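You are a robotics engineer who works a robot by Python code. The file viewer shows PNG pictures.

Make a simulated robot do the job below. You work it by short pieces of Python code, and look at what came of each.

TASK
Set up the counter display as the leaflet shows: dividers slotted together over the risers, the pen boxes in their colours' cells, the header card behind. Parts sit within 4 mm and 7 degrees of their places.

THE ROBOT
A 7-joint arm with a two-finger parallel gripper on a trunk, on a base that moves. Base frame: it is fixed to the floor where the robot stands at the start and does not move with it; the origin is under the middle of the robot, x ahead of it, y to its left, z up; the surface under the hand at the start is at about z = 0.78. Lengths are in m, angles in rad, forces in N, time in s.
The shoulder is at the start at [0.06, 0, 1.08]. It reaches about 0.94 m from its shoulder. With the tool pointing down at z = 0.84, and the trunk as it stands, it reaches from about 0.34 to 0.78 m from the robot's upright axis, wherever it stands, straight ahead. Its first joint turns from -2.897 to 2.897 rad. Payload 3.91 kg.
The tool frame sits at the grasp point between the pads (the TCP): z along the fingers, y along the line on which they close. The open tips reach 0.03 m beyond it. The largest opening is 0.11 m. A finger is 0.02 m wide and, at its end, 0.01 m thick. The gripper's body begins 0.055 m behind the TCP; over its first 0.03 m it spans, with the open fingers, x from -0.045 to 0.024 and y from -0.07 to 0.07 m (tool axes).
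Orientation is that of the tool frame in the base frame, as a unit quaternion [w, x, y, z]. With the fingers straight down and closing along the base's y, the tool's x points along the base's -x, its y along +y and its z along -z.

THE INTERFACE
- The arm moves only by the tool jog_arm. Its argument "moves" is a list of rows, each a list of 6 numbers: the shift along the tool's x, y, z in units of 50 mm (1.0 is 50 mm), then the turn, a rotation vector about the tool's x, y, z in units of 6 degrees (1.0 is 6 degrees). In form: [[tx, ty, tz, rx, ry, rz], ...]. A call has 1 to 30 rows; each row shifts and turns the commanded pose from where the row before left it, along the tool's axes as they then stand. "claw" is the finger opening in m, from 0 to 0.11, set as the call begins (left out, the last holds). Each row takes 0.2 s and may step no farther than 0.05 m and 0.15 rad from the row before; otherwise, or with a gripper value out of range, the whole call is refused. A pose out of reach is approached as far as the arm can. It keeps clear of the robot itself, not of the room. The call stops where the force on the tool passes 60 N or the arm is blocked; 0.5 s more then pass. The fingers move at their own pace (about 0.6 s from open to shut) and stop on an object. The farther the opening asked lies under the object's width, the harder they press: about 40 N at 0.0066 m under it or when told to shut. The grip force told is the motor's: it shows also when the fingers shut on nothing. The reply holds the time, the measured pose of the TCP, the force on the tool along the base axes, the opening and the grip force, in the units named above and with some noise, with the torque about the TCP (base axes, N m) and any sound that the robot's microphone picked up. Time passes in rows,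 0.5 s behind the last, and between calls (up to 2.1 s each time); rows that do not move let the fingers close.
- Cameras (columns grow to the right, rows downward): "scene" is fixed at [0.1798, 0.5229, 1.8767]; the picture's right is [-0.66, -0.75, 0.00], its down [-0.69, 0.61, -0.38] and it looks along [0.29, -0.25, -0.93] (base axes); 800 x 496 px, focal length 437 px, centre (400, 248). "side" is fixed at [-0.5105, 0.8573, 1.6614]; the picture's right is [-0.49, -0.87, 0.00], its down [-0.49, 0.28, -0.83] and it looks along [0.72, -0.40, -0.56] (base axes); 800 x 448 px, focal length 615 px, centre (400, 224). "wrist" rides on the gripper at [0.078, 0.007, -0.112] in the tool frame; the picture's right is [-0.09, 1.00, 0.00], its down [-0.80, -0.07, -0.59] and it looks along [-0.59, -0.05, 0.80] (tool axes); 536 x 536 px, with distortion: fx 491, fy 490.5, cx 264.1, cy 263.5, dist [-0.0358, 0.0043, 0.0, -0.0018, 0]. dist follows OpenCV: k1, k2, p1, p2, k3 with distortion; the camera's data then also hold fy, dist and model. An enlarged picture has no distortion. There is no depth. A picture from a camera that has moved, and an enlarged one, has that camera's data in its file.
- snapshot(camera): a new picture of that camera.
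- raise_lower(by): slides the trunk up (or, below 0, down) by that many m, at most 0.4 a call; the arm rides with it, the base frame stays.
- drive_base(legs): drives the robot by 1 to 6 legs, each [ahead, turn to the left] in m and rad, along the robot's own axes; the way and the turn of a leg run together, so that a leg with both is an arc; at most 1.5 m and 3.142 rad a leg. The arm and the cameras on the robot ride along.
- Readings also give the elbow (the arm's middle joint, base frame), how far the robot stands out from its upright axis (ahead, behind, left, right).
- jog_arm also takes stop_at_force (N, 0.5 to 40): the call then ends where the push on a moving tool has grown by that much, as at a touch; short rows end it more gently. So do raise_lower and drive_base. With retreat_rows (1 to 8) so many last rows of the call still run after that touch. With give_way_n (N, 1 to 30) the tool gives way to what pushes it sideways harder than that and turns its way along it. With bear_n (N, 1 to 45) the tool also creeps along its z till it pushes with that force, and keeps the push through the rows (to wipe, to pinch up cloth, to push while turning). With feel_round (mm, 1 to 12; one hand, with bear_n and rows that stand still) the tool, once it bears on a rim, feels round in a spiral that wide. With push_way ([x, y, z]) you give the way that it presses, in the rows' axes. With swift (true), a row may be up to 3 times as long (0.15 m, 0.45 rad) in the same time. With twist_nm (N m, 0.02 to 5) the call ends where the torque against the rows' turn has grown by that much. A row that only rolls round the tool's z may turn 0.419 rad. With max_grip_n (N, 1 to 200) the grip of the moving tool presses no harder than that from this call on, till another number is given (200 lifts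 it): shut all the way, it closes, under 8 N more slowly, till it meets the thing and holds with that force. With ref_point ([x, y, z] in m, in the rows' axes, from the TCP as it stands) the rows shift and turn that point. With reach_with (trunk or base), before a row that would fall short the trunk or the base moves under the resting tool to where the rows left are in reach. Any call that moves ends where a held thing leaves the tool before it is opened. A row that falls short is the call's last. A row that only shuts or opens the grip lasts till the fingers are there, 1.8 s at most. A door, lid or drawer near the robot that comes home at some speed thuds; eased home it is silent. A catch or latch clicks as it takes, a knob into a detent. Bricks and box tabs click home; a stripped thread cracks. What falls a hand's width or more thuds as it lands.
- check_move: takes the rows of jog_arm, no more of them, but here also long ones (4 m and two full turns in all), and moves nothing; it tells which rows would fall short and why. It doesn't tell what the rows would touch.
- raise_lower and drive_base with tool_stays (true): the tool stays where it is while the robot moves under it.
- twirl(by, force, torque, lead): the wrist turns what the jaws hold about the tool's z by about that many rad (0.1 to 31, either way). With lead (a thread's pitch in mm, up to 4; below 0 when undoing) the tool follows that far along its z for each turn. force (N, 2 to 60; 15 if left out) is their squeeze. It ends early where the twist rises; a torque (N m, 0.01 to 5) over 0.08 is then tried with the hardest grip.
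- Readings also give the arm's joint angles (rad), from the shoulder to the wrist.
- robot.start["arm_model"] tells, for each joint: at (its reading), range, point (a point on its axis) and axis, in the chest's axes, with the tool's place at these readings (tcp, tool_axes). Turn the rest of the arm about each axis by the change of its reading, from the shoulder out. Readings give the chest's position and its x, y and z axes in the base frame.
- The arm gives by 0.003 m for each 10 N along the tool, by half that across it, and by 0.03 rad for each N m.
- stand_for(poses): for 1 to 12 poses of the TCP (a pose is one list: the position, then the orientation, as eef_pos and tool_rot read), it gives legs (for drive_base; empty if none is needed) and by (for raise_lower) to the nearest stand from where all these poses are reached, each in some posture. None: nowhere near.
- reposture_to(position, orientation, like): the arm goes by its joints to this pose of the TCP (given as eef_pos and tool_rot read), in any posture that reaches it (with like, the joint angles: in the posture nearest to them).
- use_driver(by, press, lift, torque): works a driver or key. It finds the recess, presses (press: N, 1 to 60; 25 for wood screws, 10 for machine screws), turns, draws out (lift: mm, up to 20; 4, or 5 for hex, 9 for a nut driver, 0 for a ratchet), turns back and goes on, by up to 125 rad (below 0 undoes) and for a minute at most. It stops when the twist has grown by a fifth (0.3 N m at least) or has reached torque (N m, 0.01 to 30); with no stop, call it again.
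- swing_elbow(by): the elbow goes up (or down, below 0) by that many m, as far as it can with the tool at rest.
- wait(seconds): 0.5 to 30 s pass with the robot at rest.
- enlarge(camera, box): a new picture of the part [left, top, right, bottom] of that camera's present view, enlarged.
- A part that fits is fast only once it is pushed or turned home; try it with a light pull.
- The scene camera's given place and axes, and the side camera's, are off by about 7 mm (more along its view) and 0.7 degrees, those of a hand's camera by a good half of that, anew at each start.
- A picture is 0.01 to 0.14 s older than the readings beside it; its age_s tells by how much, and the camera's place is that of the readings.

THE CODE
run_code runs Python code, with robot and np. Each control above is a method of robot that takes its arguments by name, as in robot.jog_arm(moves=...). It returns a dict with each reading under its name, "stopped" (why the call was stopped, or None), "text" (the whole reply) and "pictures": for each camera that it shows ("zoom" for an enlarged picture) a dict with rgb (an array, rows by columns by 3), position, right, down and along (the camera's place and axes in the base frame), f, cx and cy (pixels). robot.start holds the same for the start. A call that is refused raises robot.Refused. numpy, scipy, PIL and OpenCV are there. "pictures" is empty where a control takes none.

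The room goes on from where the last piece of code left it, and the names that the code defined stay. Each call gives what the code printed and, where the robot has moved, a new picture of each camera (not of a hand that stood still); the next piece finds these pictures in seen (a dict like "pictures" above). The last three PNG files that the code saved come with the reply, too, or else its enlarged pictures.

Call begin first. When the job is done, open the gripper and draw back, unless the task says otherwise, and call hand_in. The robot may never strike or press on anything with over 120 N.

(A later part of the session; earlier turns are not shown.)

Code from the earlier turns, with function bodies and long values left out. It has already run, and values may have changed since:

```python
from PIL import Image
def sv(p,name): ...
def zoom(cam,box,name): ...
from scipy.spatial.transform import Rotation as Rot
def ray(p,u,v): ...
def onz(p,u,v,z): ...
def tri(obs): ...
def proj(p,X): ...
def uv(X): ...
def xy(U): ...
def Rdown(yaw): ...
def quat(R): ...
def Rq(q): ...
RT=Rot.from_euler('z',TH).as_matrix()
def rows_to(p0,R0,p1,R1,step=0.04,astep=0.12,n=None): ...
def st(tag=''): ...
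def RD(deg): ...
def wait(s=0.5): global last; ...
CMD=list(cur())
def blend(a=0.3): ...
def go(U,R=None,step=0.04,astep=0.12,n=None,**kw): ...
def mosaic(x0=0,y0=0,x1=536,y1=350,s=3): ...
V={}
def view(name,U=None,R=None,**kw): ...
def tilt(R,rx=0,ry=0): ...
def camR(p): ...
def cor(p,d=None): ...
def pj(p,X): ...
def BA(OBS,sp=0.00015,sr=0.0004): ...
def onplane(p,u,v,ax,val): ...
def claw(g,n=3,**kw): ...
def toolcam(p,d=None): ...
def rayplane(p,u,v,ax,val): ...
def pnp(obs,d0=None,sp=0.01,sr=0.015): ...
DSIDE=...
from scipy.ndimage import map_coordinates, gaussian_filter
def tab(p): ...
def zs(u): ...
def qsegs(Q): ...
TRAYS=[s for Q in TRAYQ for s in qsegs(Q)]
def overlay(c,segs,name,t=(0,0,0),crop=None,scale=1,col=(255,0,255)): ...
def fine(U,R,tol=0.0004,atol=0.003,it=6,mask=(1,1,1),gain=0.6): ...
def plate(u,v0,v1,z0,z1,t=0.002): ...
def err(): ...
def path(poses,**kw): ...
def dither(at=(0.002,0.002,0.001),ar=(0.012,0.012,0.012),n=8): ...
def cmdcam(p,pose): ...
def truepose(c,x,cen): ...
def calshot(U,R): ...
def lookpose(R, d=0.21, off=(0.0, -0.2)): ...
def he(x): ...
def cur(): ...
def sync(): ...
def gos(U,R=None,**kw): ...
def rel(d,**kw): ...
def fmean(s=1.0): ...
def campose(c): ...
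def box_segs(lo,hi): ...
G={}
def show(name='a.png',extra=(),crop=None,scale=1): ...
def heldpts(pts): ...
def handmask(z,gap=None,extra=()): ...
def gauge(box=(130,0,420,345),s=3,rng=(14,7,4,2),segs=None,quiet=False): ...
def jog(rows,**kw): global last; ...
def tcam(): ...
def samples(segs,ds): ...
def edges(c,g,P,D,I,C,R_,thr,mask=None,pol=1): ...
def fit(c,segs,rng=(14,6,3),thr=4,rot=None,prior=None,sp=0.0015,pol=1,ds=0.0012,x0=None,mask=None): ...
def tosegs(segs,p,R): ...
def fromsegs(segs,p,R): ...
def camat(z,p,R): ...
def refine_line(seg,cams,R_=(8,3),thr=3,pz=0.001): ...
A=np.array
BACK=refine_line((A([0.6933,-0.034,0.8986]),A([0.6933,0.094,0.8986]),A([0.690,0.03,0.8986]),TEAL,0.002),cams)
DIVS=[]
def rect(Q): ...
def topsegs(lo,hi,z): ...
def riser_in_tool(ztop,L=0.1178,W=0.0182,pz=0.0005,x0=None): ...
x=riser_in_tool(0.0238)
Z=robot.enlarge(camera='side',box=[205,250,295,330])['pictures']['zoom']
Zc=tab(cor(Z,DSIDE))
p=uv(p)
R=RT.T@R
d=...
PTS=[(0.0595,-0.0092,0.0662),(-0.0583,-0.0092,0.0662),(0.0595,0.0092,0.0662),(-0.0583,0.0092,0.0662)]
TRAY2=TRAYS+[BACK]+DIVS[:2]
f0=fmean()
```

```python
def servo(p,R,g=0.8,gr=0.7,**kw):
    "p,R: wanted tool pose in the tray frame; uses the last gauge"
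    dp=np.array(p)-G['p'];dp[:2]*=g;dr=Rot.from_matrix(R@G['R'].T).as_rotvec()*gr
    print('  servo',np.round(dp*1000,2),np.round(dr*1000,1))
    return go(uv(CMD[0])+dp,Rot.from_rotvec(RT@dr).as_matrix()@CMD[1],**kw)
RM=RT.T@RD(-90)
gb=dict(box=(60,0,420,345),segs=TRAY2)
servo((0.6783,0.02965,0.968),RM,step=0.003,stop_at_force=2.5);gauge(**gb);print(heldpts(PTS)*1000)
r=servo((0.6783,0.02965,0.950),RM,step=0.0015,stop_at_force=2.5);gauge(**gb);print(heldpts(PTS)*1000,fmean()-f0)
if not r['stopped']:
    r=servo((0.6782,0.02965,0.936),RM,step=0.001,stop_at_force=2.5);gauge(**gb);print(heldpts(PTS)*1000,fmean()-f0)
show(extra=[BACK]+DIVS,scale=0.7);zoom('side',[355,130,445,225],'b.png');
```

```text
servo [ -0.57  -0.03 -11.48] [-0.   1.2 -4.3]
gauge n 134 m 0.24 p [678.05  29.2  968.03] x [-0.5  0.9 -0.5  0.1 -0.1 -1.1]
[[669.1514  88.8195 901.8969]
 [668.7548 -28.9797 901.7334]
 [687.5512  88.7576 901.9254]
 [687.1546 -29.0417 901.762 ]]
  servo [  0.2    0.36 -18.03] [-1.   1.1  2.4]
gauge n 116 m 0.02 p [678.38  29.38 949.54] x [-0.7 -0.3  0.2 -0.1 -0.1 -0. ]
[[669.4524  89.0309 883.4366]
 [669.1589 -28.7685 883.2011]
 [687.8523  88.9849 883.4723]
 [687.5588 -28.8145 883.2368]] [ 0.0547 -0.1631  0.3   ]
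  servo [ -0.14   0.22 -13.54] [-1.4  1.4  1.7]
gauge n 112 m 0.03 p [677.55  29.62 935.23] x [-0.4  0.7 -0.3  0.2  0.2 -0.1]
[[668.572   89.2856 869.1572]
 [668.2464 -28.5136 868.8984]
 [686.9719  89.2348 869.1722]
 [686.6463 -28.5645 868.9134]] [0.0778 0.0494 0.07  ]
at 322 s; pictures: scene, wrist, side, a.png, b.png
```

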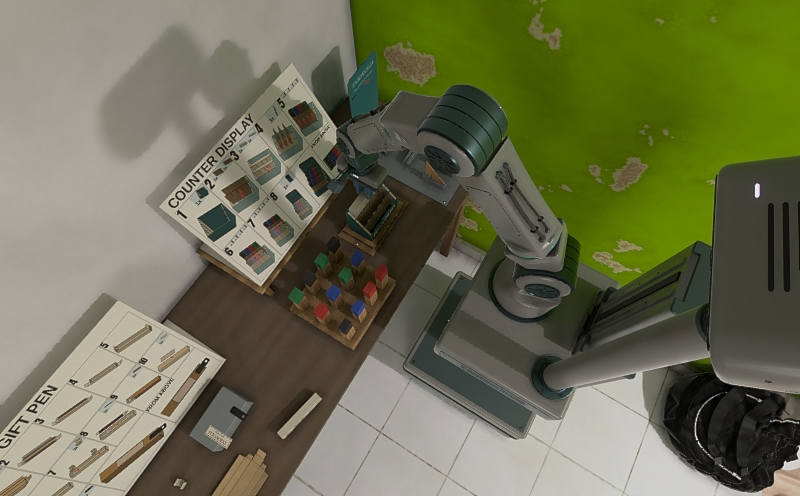

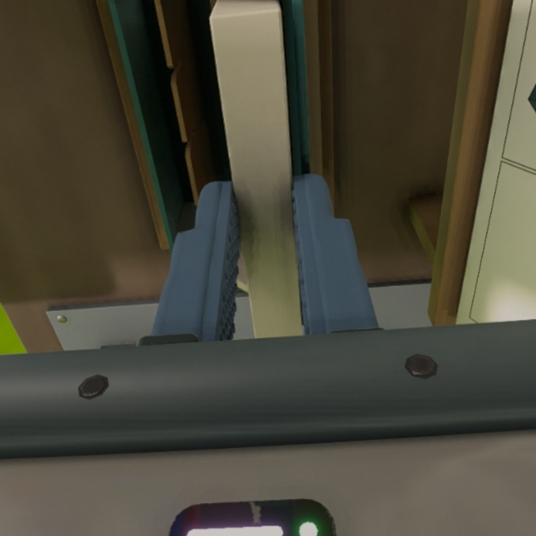

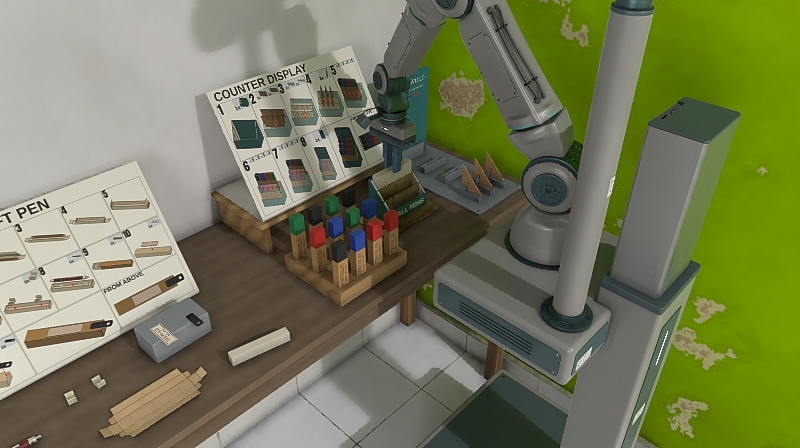

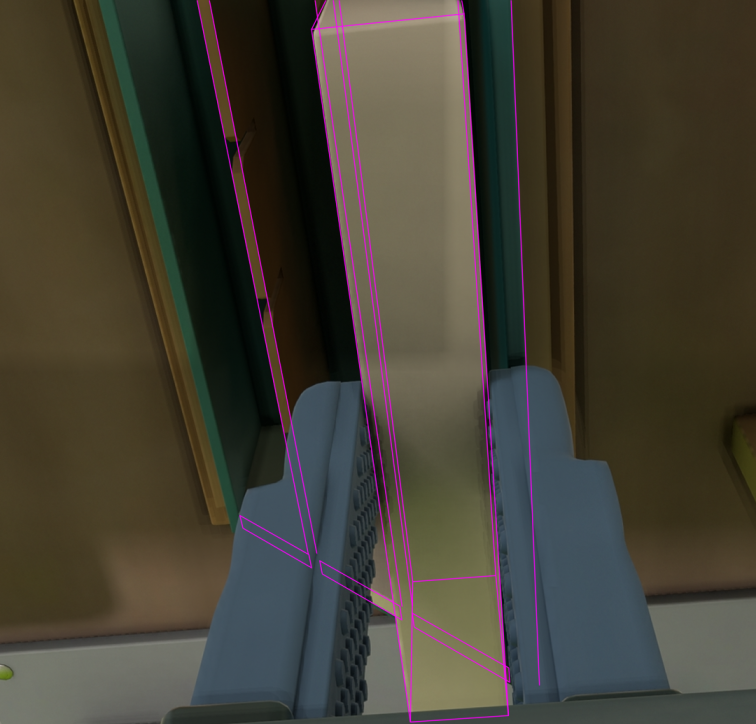

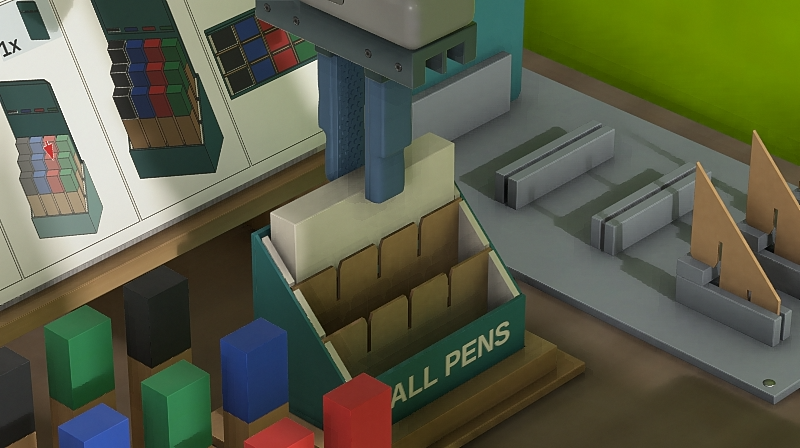

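```python
r=rel([0,0,-0.0055],step=0.0007,stop_at_force=2.5);gauge(**gb);print(heldpts(PTS)*1000,fmean()-f0)
r=claw(0.03,4);print(r['text'])
HELD=[]
rel([0,0,0.02],step=0.005);gos((0.675,0.054,0.972),RD(-90),claw=0.09);gauge(box=(100,0,400,345));
im=G['z']['rgb'].astype(float);Image.fromarray((255*(im/255)**0.6).astype(np.uint8)).save('a.png')
```

```text
gauge n 116 m 0.22 p [678.03  29.69 930.02] x [-0.2  0.4  0.2 -0.   0.3 -1. ]
[[669.1343  89.4014 863.9768]
 [668.7628 -28.3976 863.6454]
 [687.5342  89.3433 864.0077]
 [687.1627 -28.4557 863.6763]] [-0.1637 -0.1591  0.21  ]
t: 326.6
eef_pos: [0.6372, 0.2265, 0.9301]
tool_rot: [0.0, 0.594, 0.805, -0.002]
ft_force: [-1.2, 0.9, 0.7]
mean force: [-0.12, 0.12, 0.03]
ft_torque: [-0.01, -0.03, 0.03]
finger_gap: 0.0302
gripper_force: 0.1
joint angles: [-0.267, 0.527, -0.384, 2.018, 0.312, 0.656, 1.25]
elbow: [0.3982, 0.2188, 1.3888]
joints allow a turn about the tool's z of: [2.443, -5.411]
trunk travel left (down, up): [-0.525, 0.085]
robot x, y, heading: [0.149, 0.096, 0.295]
stands out: [0.566, 0.25, 0.261, 0.258]
chest position: [0.1463, 0.0953, 1.0796]
chest axes: [[0.9557, 0.2943, -0.0001], [-0.2943, 0.9557, -0.0001], [0.0, 0.0001, 1.0]]
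gauge n 300 m 0.75 p [675.63  53.12 972.2 ] x [-0.3  1.  -0.1  0.6 -0.4 -1.1]
at 329 s; pictures: scene, wrist, side, a.png
```

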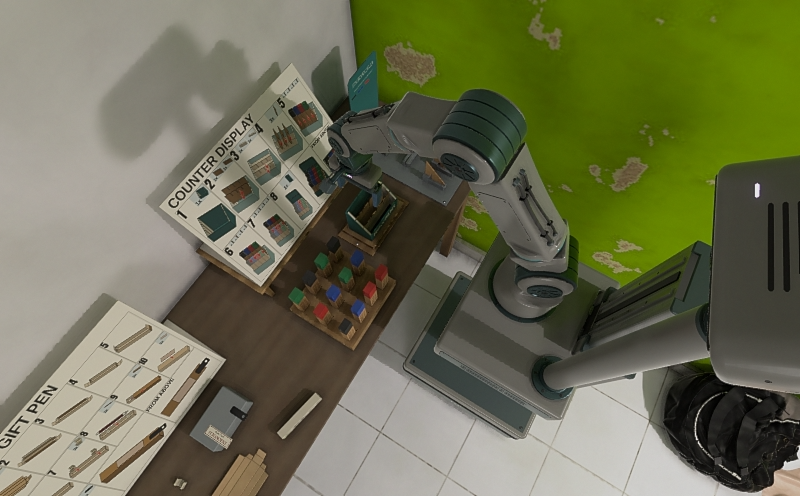

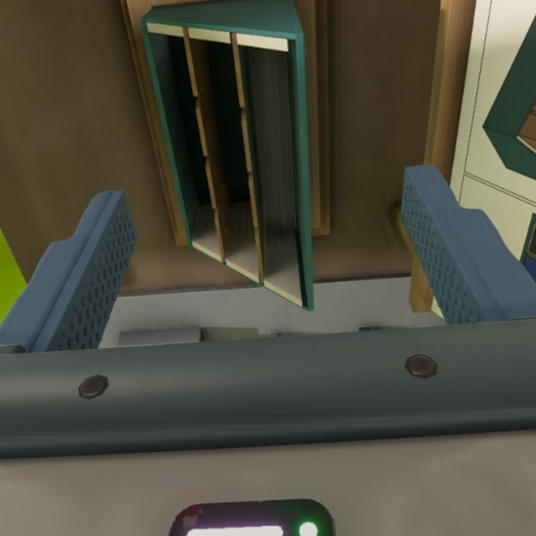

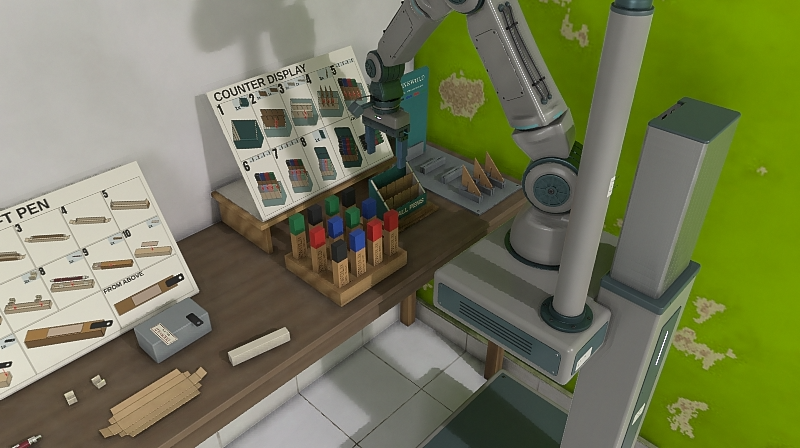

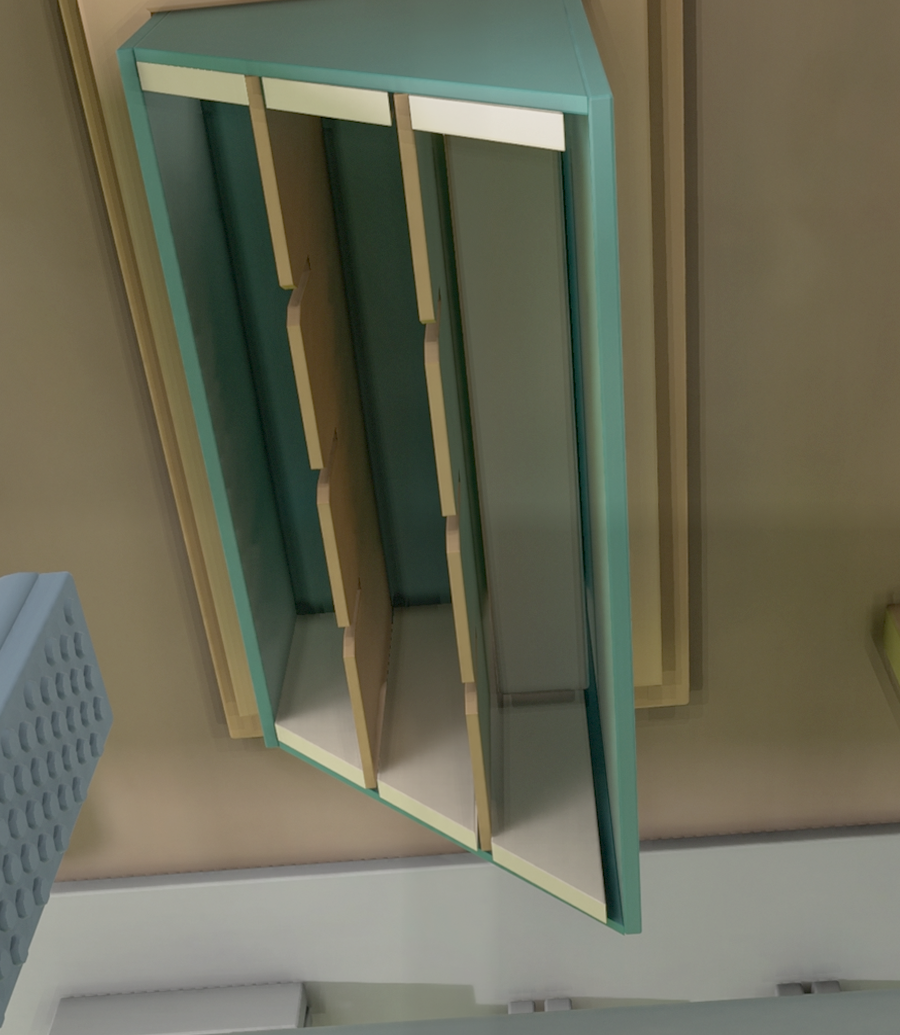

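```python
c=tcam()
print([onp*1000 for onp in [rayplane(c,*px,2,0.833) for px in [(497,694),(586,688),(443,137),(565,152)]]])
print('back wall inner',[rayplane(c,*px,2,0.8986)*1000 for px in [(588,97),(624,930),(611,97),(641,932)]])
for i,(u0,z0) in enumerate(((0.6445,0.8547),(0.6667,0.8767))):
    for j,sg in enumerate((-1,1)):
        DIVS[2*i+j]=refine_line((A([u0+sg*0.001,-0.029,z0]),A([u0+sg*0.001,0.090,z0]),A([u0,0.03,z0]),(1,0,0),0.002),[c],R_=(5,3),pz=1e-5)
k0=cor(V['k0']);Q=np.array([onplane(k0,*px,2,0.8022) for px in [(1371,92),(1339,194),(721,120),(729,10)]]);print(Q,rect(Q));cc,ya=rect(Q)[:2]
RK=RD(-90+ya)
gos((0.62,0.2,1.02),RD(-90));gos((0.55,0.5,1.0),RD(-90));gos((cc[0],cc[1],0.90),RK,claw=0.034);gos((cc[0],cc[1],0.86),RK,step=0.01);gos((cc[0],cc[1],0.845),RK,step=0.004);wait(0.8);st()
x=riser_in_tool(0.0428,W=0.0183)
```

```text
[array([669.8556, -27.507 , 833.    ]), array([687.9809, -27.6994, 833.    ]), array([670.207 ,  78.9882, 833.    ]), array([689.625,  74.993, 833.   ])]
back wall inner [array([690.5802,  96.1208, 898.6   ]), array([690.3741, -34.9821, 898.6   ]), array([693.272 ,  95.8834, 898.6   ]), array([693.2436, -35.7024, 898.6   ])]
line [643.46 -29.   854.7 ] [643.57  90.   854.7 ] 57 0.04
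line [645.48 -29.   854.7 ] [645.63  90.   854.7 ] 61 0.05
line [666.16 -29.   876.7 ] [666.23  90.   876.7 ] 59 0.04
line [668.16 -29.   876.7 ] [668.29  90.   876.7 ] 63 0.1
[[0.5307 0.608  0.8022]
 [0.5482 0.6045 0.8022]
 [0.5245 0.4895 0.8022]
 [0.5068 0.4931 0.8022]] (array([0.5275, 0.5488, 0.8022]), np.float64(-11.697481414774403), np.float64(0.11734174589067095), np.float64(0.01787872790118871), np.float64(0.018148752270255593))
 U [0.5283 0.5485 0.8432] yaw -101.65 z [ 0.001  -0.0017 -1.    ] F [-0.3825  0.1169  0.3   ] gap 0.0361 grip 0.0
riser [ 0.29  0.05 -0.89  0.27  2.06  1.92] 235 0.8334006309840025 [98 98 30  9]
at 339 s; pictures: scene, wrist, side, a.png
```

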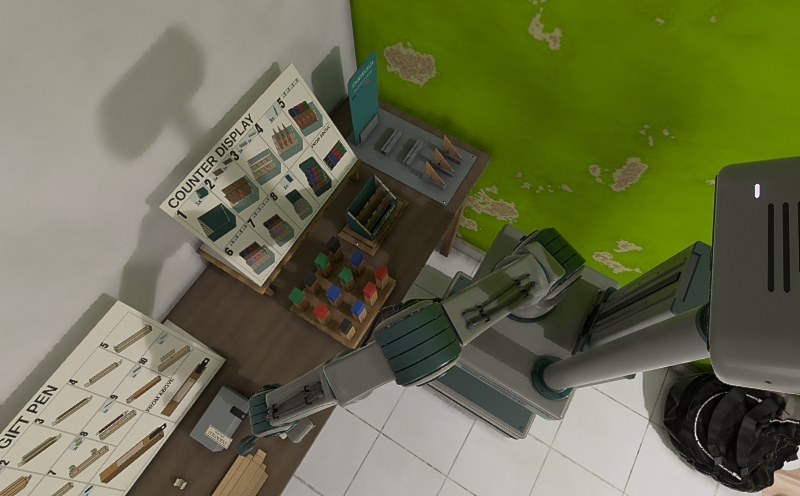

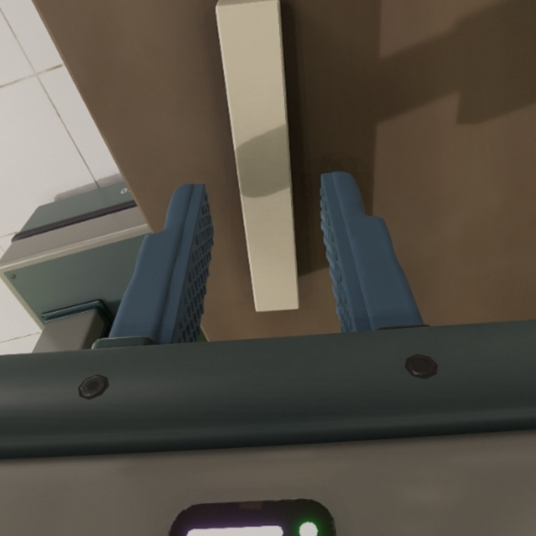

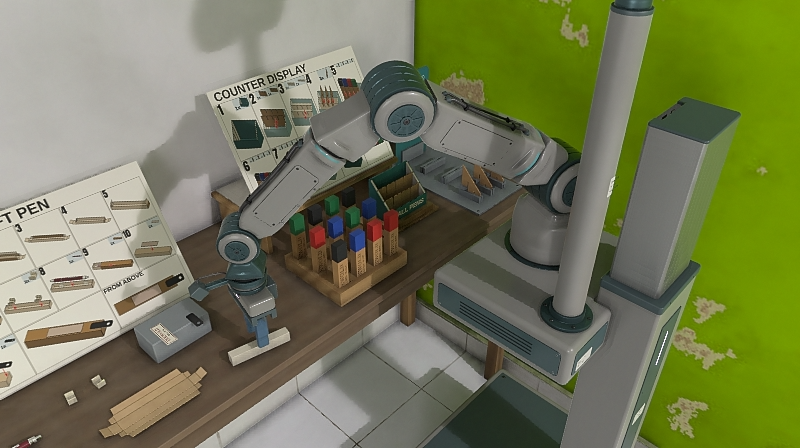

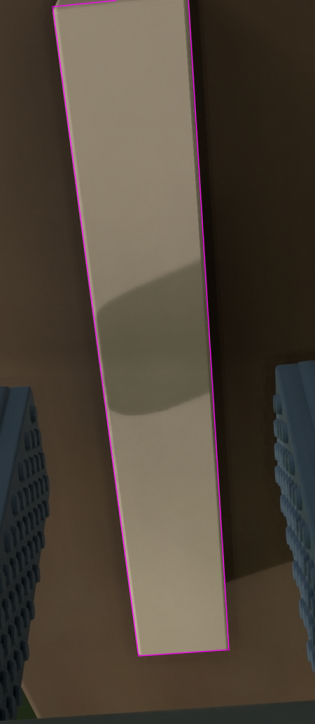

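```python
claw(0.0,8,max_grip_n=8)
d=uv(CMD[1]@A([x[0],x[1],0]))
go(uv(CMD[0])+d+[0,0,-0.006],step=0.002);f0=fmean()
r=rel([0,0,-0.012],step=0.0005,stop_at_force=2);st();print(fmean()-f0,uv(CMD[0]))
ztouch=uv(CMD[0])[2];z=mosaic(190,0,340,345);print(campose(tab(cor(z)))[0]);x=riser_in_tool(0.030,W=0.0183)
rel([0,0,0.005],step=0.005);claw(0.03,6);wait();x=riser_in_tool(0.035,W=0.0183)
```

```text
STOPPED: stopped in row 15: the force on the tool changed by as much as was asked; the commanded pose now lies on the r
 U [0.5287 0.5498 0.8314] yaw -101.65 z [ 0.001  -0.0017 -1.    ] F [-0.4118  0.0213  2.3   ] gap 0.0011 grip 0.1
[ 0.0902 -0.6968  1.02  ] [0.5277 0.549  0.8314]
[0.5281 0.5506 0.8321]
riser [-0.18  0.18 -0.94  0.08  0.48  2.04] 106 0.5083131835008765 [38 38  0 30]
riser [ 0.23  0.32 -1.48  0.14  0.26  1.69] 226 0.24874795552620826 [98 98  0 30]
at 352 s; pictures: scene, wrist, side, a.png
```

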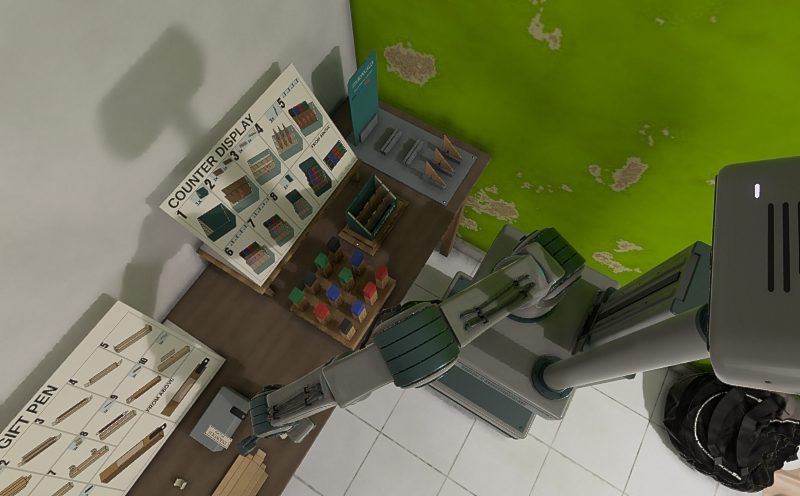

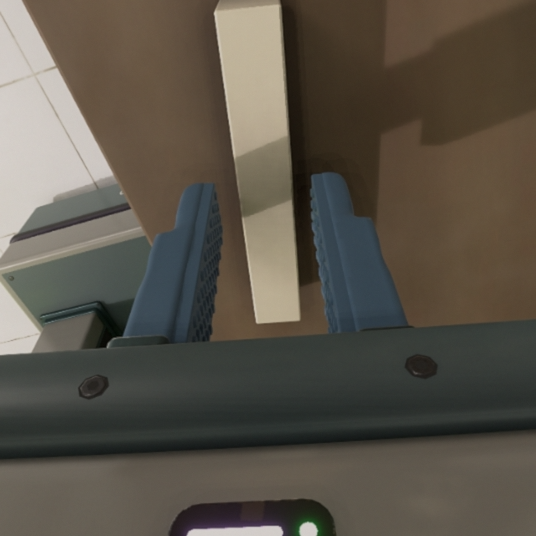

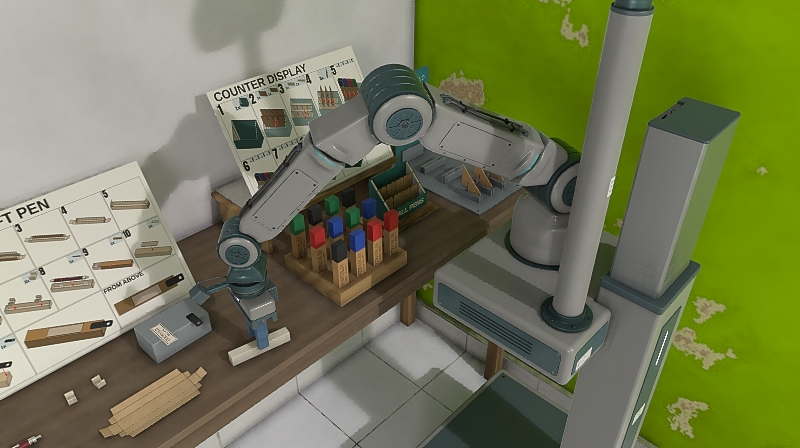

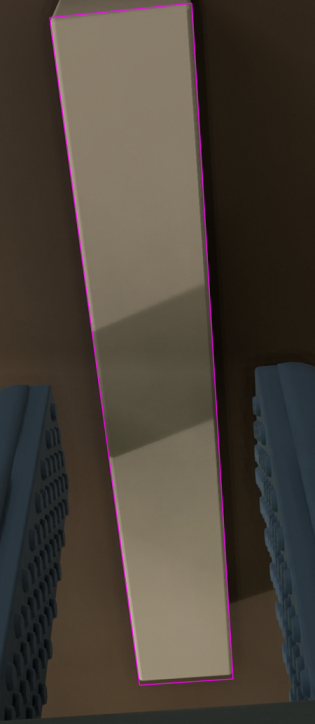

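```python
rel([0,0,-0.0088],step=0.002,stop_at_force=3);wait(0.6);x=riser_in_tool(0.0258,W=0.0185)
claw(0.0,11,max_grip_n=10);st()
rel([0,0,0.01],step=0.002);wait(1);x=riser_in_tool(0.0258,W=0.0185)
rel([0,0,0.03],step=0.01);wait(2);x=riser_in_tool(0.0258,W=0.0185);st()
Z=zoom('side',[215,290,305,370],'b.png');Zc=tab(cor(Z,DSIDE))
```

```text
riser [-0.06 -0.48 -0.33  0.02  0.29  1.63] 210 0.21884682778886985 [85 95  0 30]
 U [0.5275 0.5488 0.8287] yaw -101.65 z [ 0.0003 -0.0045 -1.    ] F [0.3003 0.6402 0.5   ] gap 0.0181 grip 9.5
riser [-0.24 -0.03 -0.2   0.12  0.2   0.31] 153 0.20722448743196045 [70 53  0 30]
riser [-0.3  -0.06  0.07  0.08  0.01 -0.07] 153 0.052573419389683115 [70 54  0 29]
 U [0.5281 0.5495 0.8675] yaw -101.65 z [ 0.0003 -0.0045 -1.    ] F [-0.1407  0.5659  0.    ] gap 0.0181 grip 9.7
at 363 s; pictures: scene, wrist, side, a.png, b.png
```

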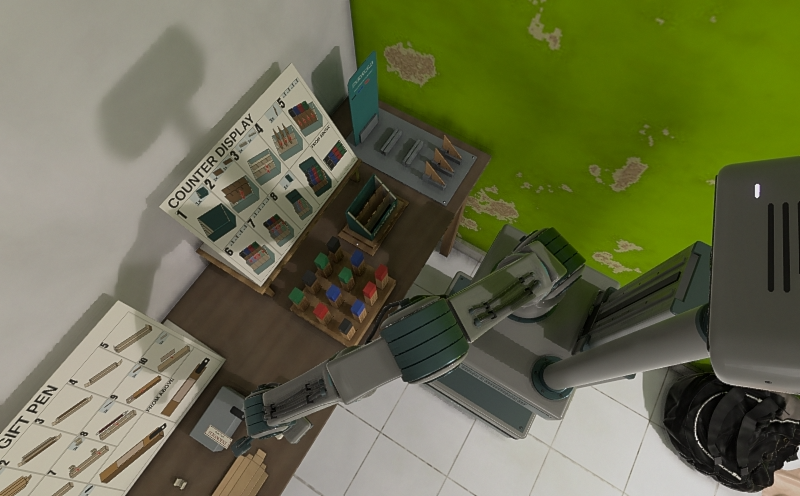

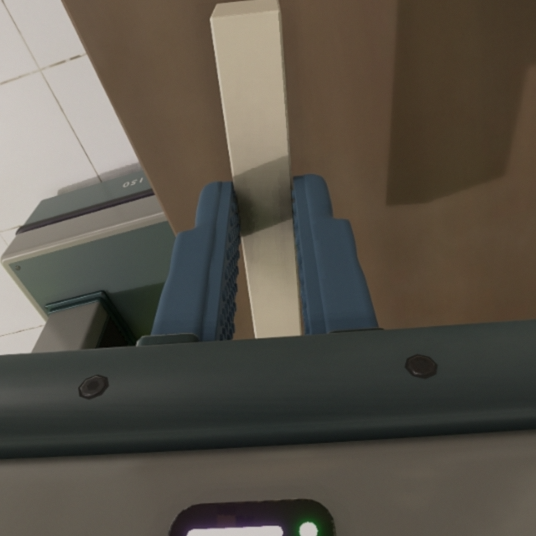

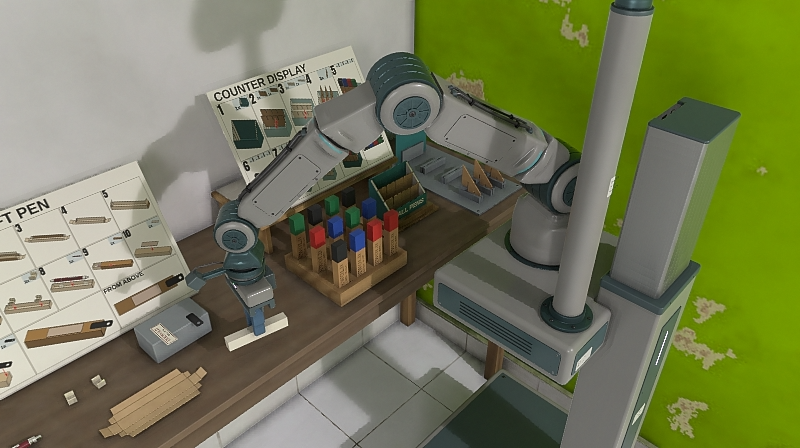

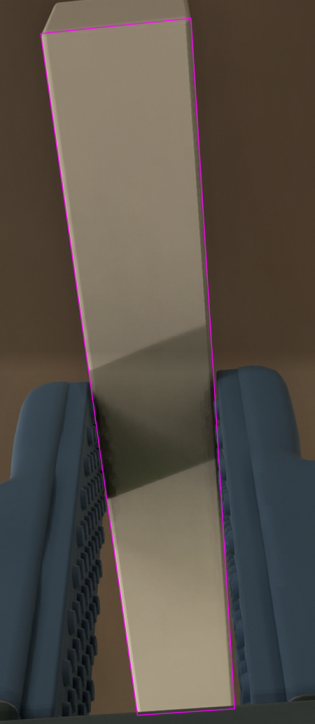

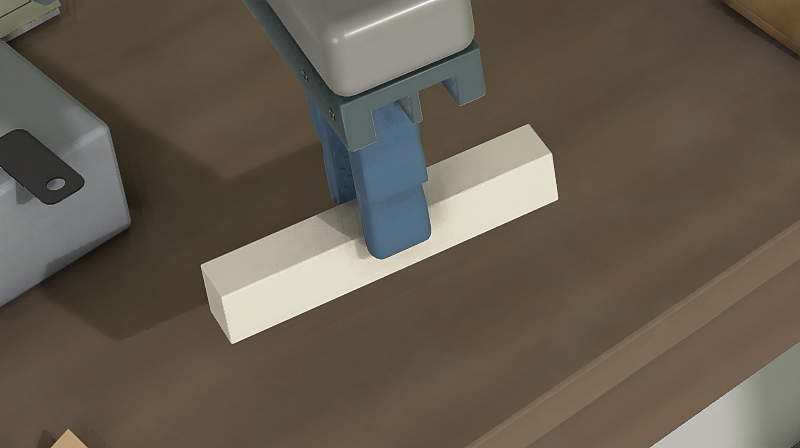

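```python
p,R=cur();p=uv(p);R=RT.T@R
for px in [(223,298),(553,153),(558,199),(233,344)]:
    o,d=ray(Zc,*px);o=R.T@(o-p);d=R.T@d;print(px,o+d*(-0.0092-o[1])/d[1])
HELD=box_segs((-0.0592,-0.00925,0.0258),(0.0586,0.00925,0.0474));PTS=[(0.0586,-0.00925,0.0474),(-0.0592,-0.00925,0.0474),(0.0586,0.00925,0.0474),(-0.0592,0.00925,0.0474)]
TRAY2=TRAYS+[BACK]+DIVS;gb=dict(box=(130,0,480,345),segs=TRAY2)
gos((0.54,0.53,1.0),RD(-95),step=0.012);gos((0.656,0.0305,1.0),RD(-90),step=0.015);gos((0.656,0.0305,0.965),RD(-90),step=0.008)
gos((0.656,0.0305,0.945),RD(-90),step=0.004);f0=fmean()
gauge(**gb);print(heldpts(PTS)*1000,fit.inl)
r=servo((0.6561,0.03055,0.932),RM,step=0.003,stop_at_force=2.5);gauge(**gb);print(heldpts(PTS)*1000,fit.inl);show(extra=[BACK]+DIVS,scale=0.8)
```

```text
(223, 298) [ 0.0577 -0.0092  0.0242]
(553, 153) [-0.0598 -0.0092  0.0244]
(558, 199) [-0.0593 -0.0092  0.0457]
(233, 344) [ 0.0578 -0.0092  0.0454]
gauge n 83 m 0.23 p [656.31  31.56 945.73] x [-0.   0.   0.2  0.1  0.1 -0.7]
[[647.3796  90.0352 898.1173]
 [647.1375 -27.764  898.4601]
 [665.8794  89.9974 898.196 ]
 [665.6373 -27.8018 898.5388]] [ 0  0  0  0  0  0  0  0  0  0  0  0  0  0  0  0  0  0  0  0  0  0  0  0 50  0  0  0 33]
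  servo [ -0.17  -0.8  -13.73] [2.  3.  1.4]
gauge n 86 m 0.24 p [655.92  29.97 932.74] x [ 0.2  0.4 -0.5  0.2 -0.1 -0.5]
[[646.7762  88.8163 885.6192]
 [646.5353 -28.9821 885.0598]
 [665.2762  88.7785 885.6122]
 [665.0353 -29.0199 885.0528]] [ 2  0  1  0  0  0  0  0  0  0  0  0  0  0  0  0  0  0  0  0  0  0  0  0 52  0  0  0 31]
at 380 s; pictures: scene, wrist, side, a.png
```

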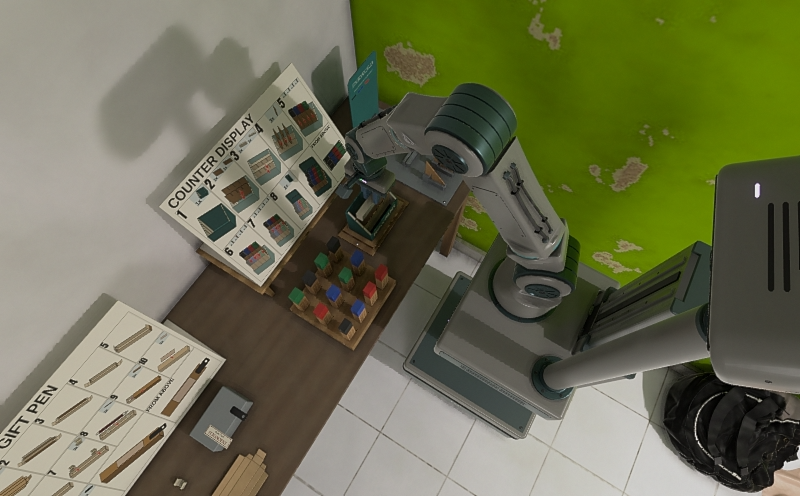

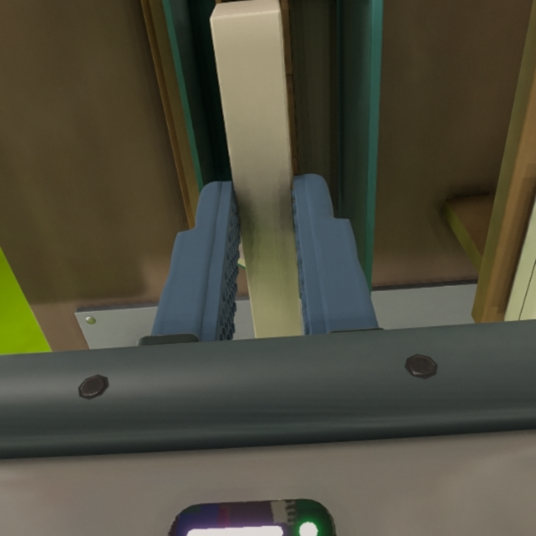

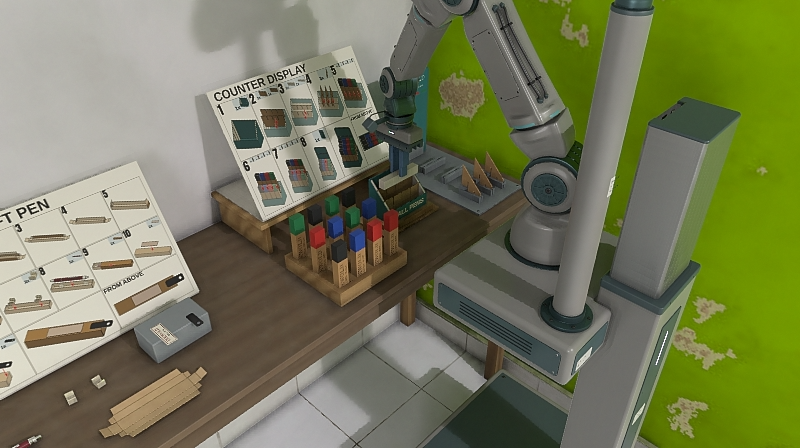

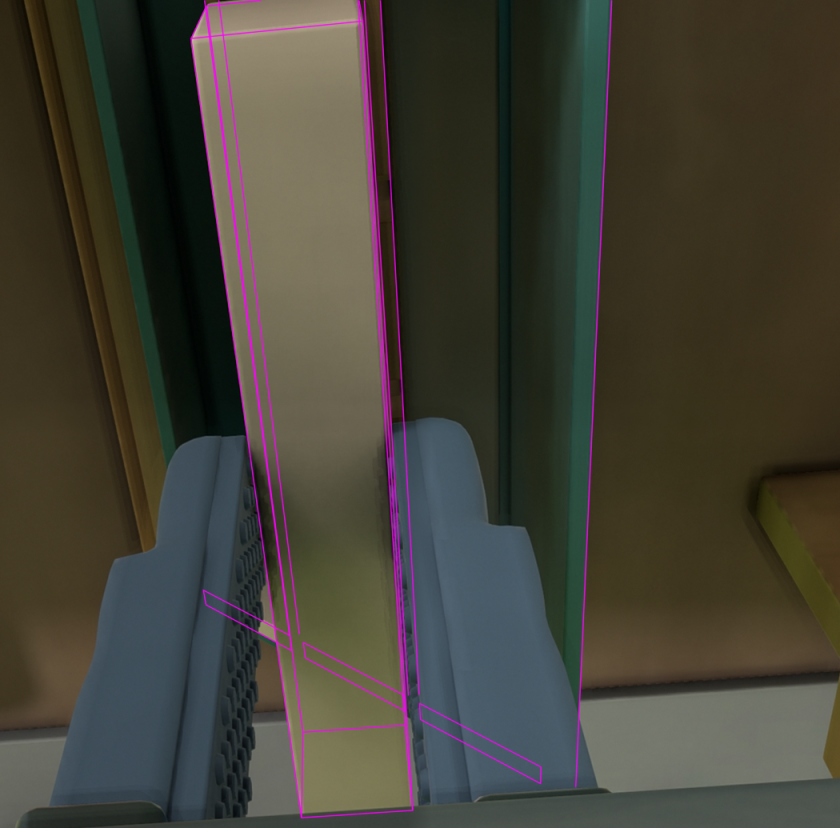

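```python
r=servo((0.6561,0.0304,0.918),RM,gr=0.0,step=0.001,stop_at_force=2);gauge(**gb);print(heldpts(PTS)*1000,fit.inl,fmean()-f0)
if not r['stopped']:
    r=servo((0.6562,0.0305,0.9077),RM,gr=0.0,step=0.001,stop_at_force=2);gauge(**gb);print(heldpts(PTS)*1000,fit.inl,fmean()-f0)
x=riser_in_tool(0.0258,W=0.0185)
show(extra=[BACK]+DIVS,scale=0.7);zoom('side',[365,150,435,220],'b.png');
```

```text
servo [  0.14   0.34 -14.74] [-0. -0.  0.]
gauge n 79 m 0.24 p [655.87  29.76 917.7 ] x [ 0.9  0.7 -0.2  0.5  0.  -0.9]
[[646.6515  88.5698 870.5513]
 [646.3725 -29.229  870.091 ]
 [665.1514  88.5261 870.5078]
 [664.8724 -29.2727 870.0475]] [ 4  0  0  0  0  0  0  0  0  0  0  0  0  0  0  0  0  0  0  0  0  0  0  0 53  0  0  0 22] [-0.1007 -0.3979 -0.09  ]
  servo [  0.26   0.59 -10.  ] [-0. -0.  0.]
gauge n 111 m 0.05 p [656.27  30.94 907.57] x [-0.5  0.1 -1.1  0.1 -0.5 -0.8]
[[647.0541  89.7294 860.4036]
 [646.7997 -28.0696 859.9794]
 [665.5541  89.6896 860.3675]
 [665.2996 -28.1094 859.9434]] [ 5  0  5  0  0  0  0  0  0  0  0  0  0  0  0  0  0  0  0  0 22  1  0  0 50  7  0  0 21] [-0.3815 -0.4271 -0.06  ]
riser [ 0.03 -0.05 -0.03  0.01  0.31  0.04] 153 0.2469956108249289 [70 53  0 30]
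at 389 s; pictures: scene, wrist, side, a.png, b.png
```

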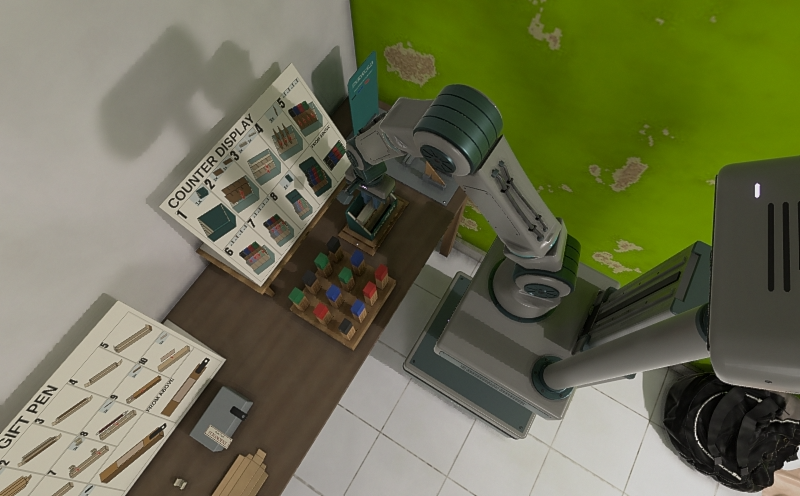

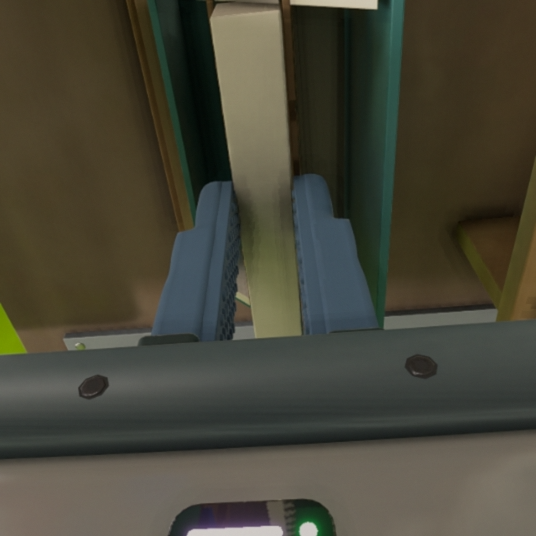

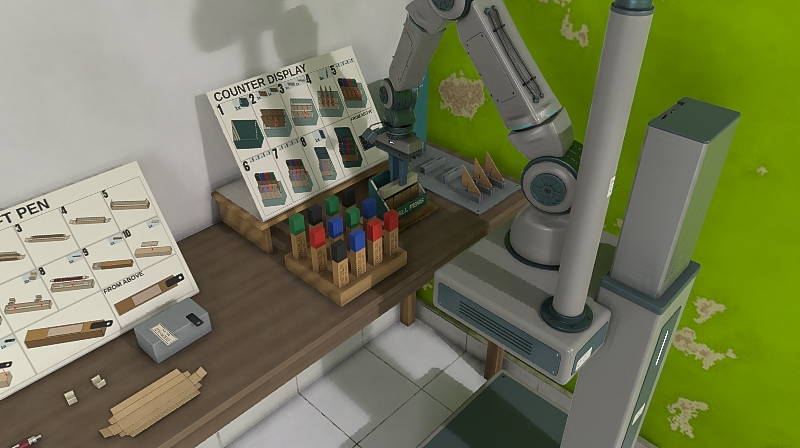

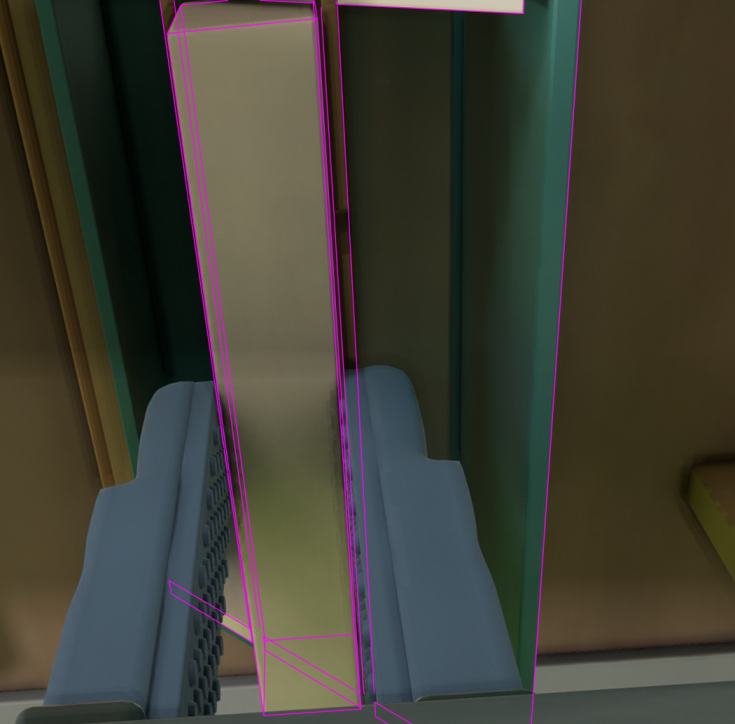

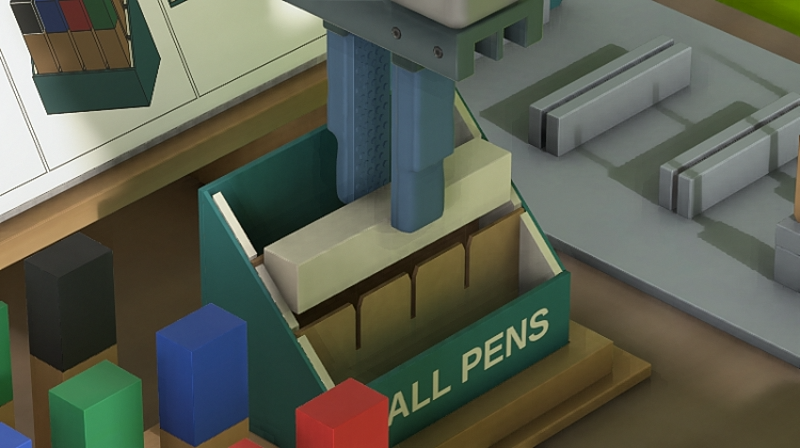

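```python
r=claw(0.028,4);print([l for l in r['text'].split('\n') if 'sound' in l or 'hear' in l or 'thud' in l],r.keys())
HELD=[]
rel([0,0,0.03],step=0.005);gos((0.671,0.06,0.96),RD(-90),claw=0.07);gauge(box=(130,0,370,345),s=4);
def bright(z,name='a.png',g=0.6,crop=None):
    im=z['rgb'].astype(float)
    if crop: im=im[crop[1]:crop[3],crop[0]:crop[2]]
    Image.fromarray((255*(im/255)**g).astype(np.uint8)).save(name)
bright(G['z'])
```

```text
[] dict_keys(['stopped', 'text', 't', 'eef_pos', 'tool_rot', 'ft_force', 'mean force', 'ft_torque', 'finger_gap', 'gripper_force', 'joint angles', 'elbow', "joints allow a turn about the tool's z of", 'trunk travel left (down, up)', 'robot x, y, heading', 'stands out', 'chest position', 'chest axes', 'pictures'])
gauge n 275 m 0.77 p [670.61  59.37 961.1 ] x [-0.4 -0.3  0.2  0.3  0.4  0.2]
at 393 s; pictures: scene, wrist, side, a.png
```

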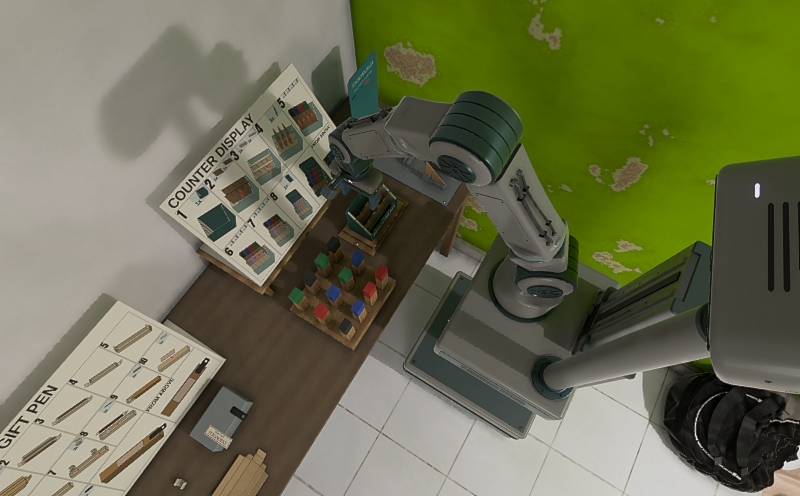

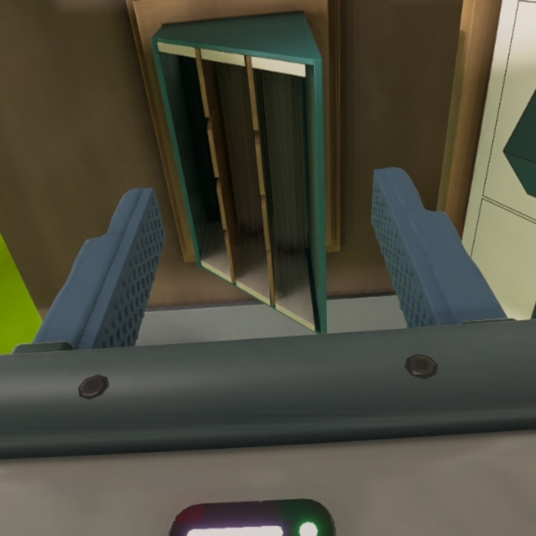

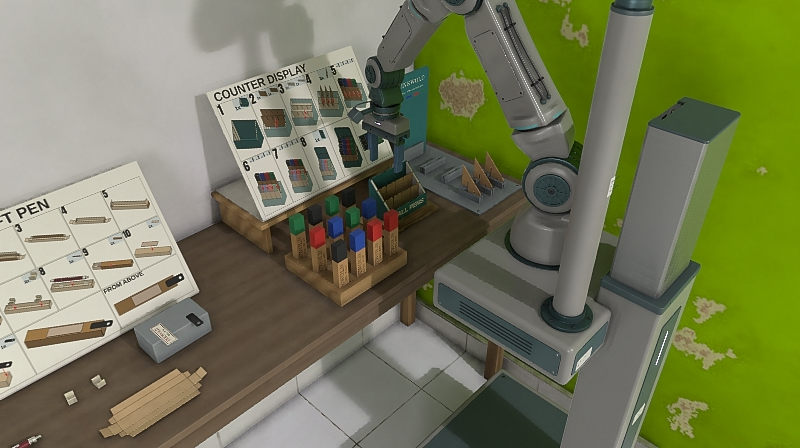

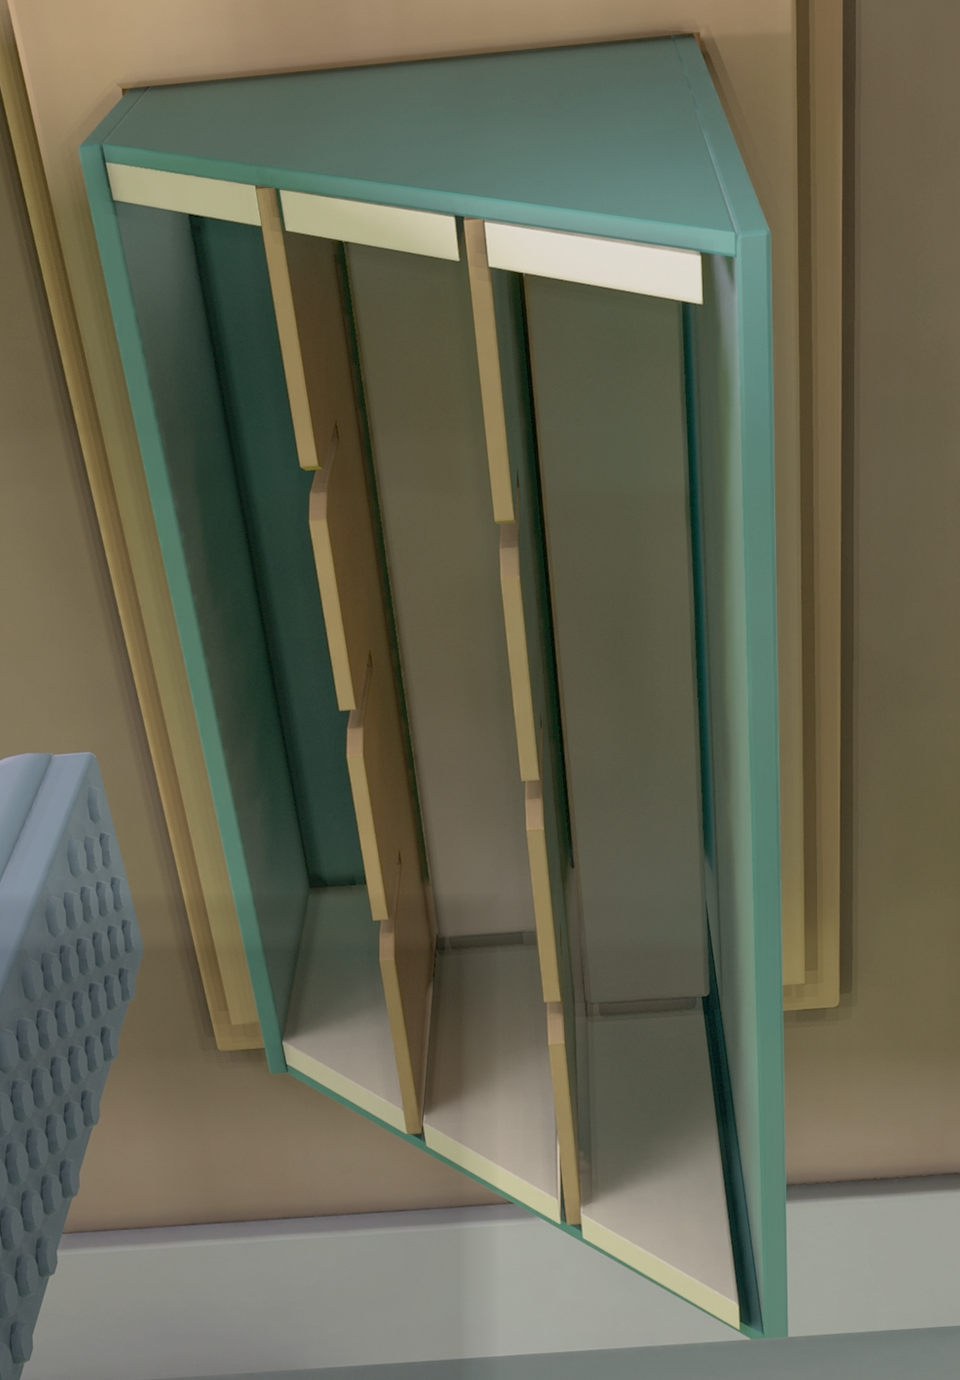

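```python
c=tcam()
print('tall',np.round([rayplane(c,*px,2,0.8332)*1000 for px in [(684,303),(697,650),(708,995),(526,275),(591,1003)]],1))
print('low',np.round([rayplane(c,*px,2,0.8113)*1000 for px in [(345,243),(440,938),(535,930)]],1))
print('wall',np.round([rayplane(c,*px,2,0.8986)*1000 for px in [(738,237),(770,235),(762,1335),(787,1335)]],1))
gos((0.683,0.058,0.945),RD(-90),claw=0.07);gauge(box=(140,0,340,345),s=4);bright(G['z'],g=0.5,crop=(200,100,700,1380))
c=tcam();C_GAP=c
for nm,z,us in (('riser',0.8332,(0.6855,0.6930)),):
  for v in (0.07,0.03,-0.02):
    U=np.arange(us[0],us[1],0.00025);px=pj(c,np.array([[u,v,z] for u in U]))
    print(v,[int(sum(map_coordinates(c['rgb'][...,0].astype(float),[[p[1]+k],[p[0]]],order=1)[0] for k in range(-3,4))/7) for p in px])
print(np.round(U*1000,2))
```

```text
tall [[689.1  72.7 833.2]
 [688.9  28.  833.2]
 [688.4 -27.6 833.2]
 [670.6  77.6 833.2]
 [670.9 -27.5 833.2]]
low [[647.4  77.9 811.3]
 [647.2 -28.  811.3]
 [662.5 -27.8 811.3]]
wall [[690.7  95.8 898.6]
 [693.4  95.8 898.6]
 [690.2 -34.3 898.6]
 [693.3 -34.6 898.6]]
gauge n 224 m 0.82 p [682.61  57.27 946.71] x [-0.4  0.2  0.   0.6 -0.1 -0.4]
0.07 [42, 41, 42, 42, 41, 42, 42, 42, 42, 43, 40, 35, 28, 31, 0, 1, 1, 1, 0, 11, 27, 37, 51, 68, 69, 57, 55, 55, 56, 55]
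0.03 [51, 51, 50, 51, 51, 50, 50, 51, 51, 51, 50, 42, 40, 33, 0, 0, 0, 0, 0, 20, 37, 48, 54, 48, 50, 48, 48, 49, 49, 49]
-0.02 [40, 41, 41, 42, 41, 41, 40, 41, 41, 41, 37, 36, 35, 15, 8, 9, 9, 8, 10, 9, 38, 46, 49, 44, 41, 38, 39, 39, 39, 39]
[685.5  685.75 686.   686.25 686.5  686.75 687.   687.25 687.5  687.75 688.   688.25 688.5  688.75 689.   689.25 689.5  689.75 690.   690.25 690.5
 690.75 691.   691.25 691.5  691.75 692.   692.25 692.5  692.75]
at 394 s; pictures: scene, wrist, side, a.png
```

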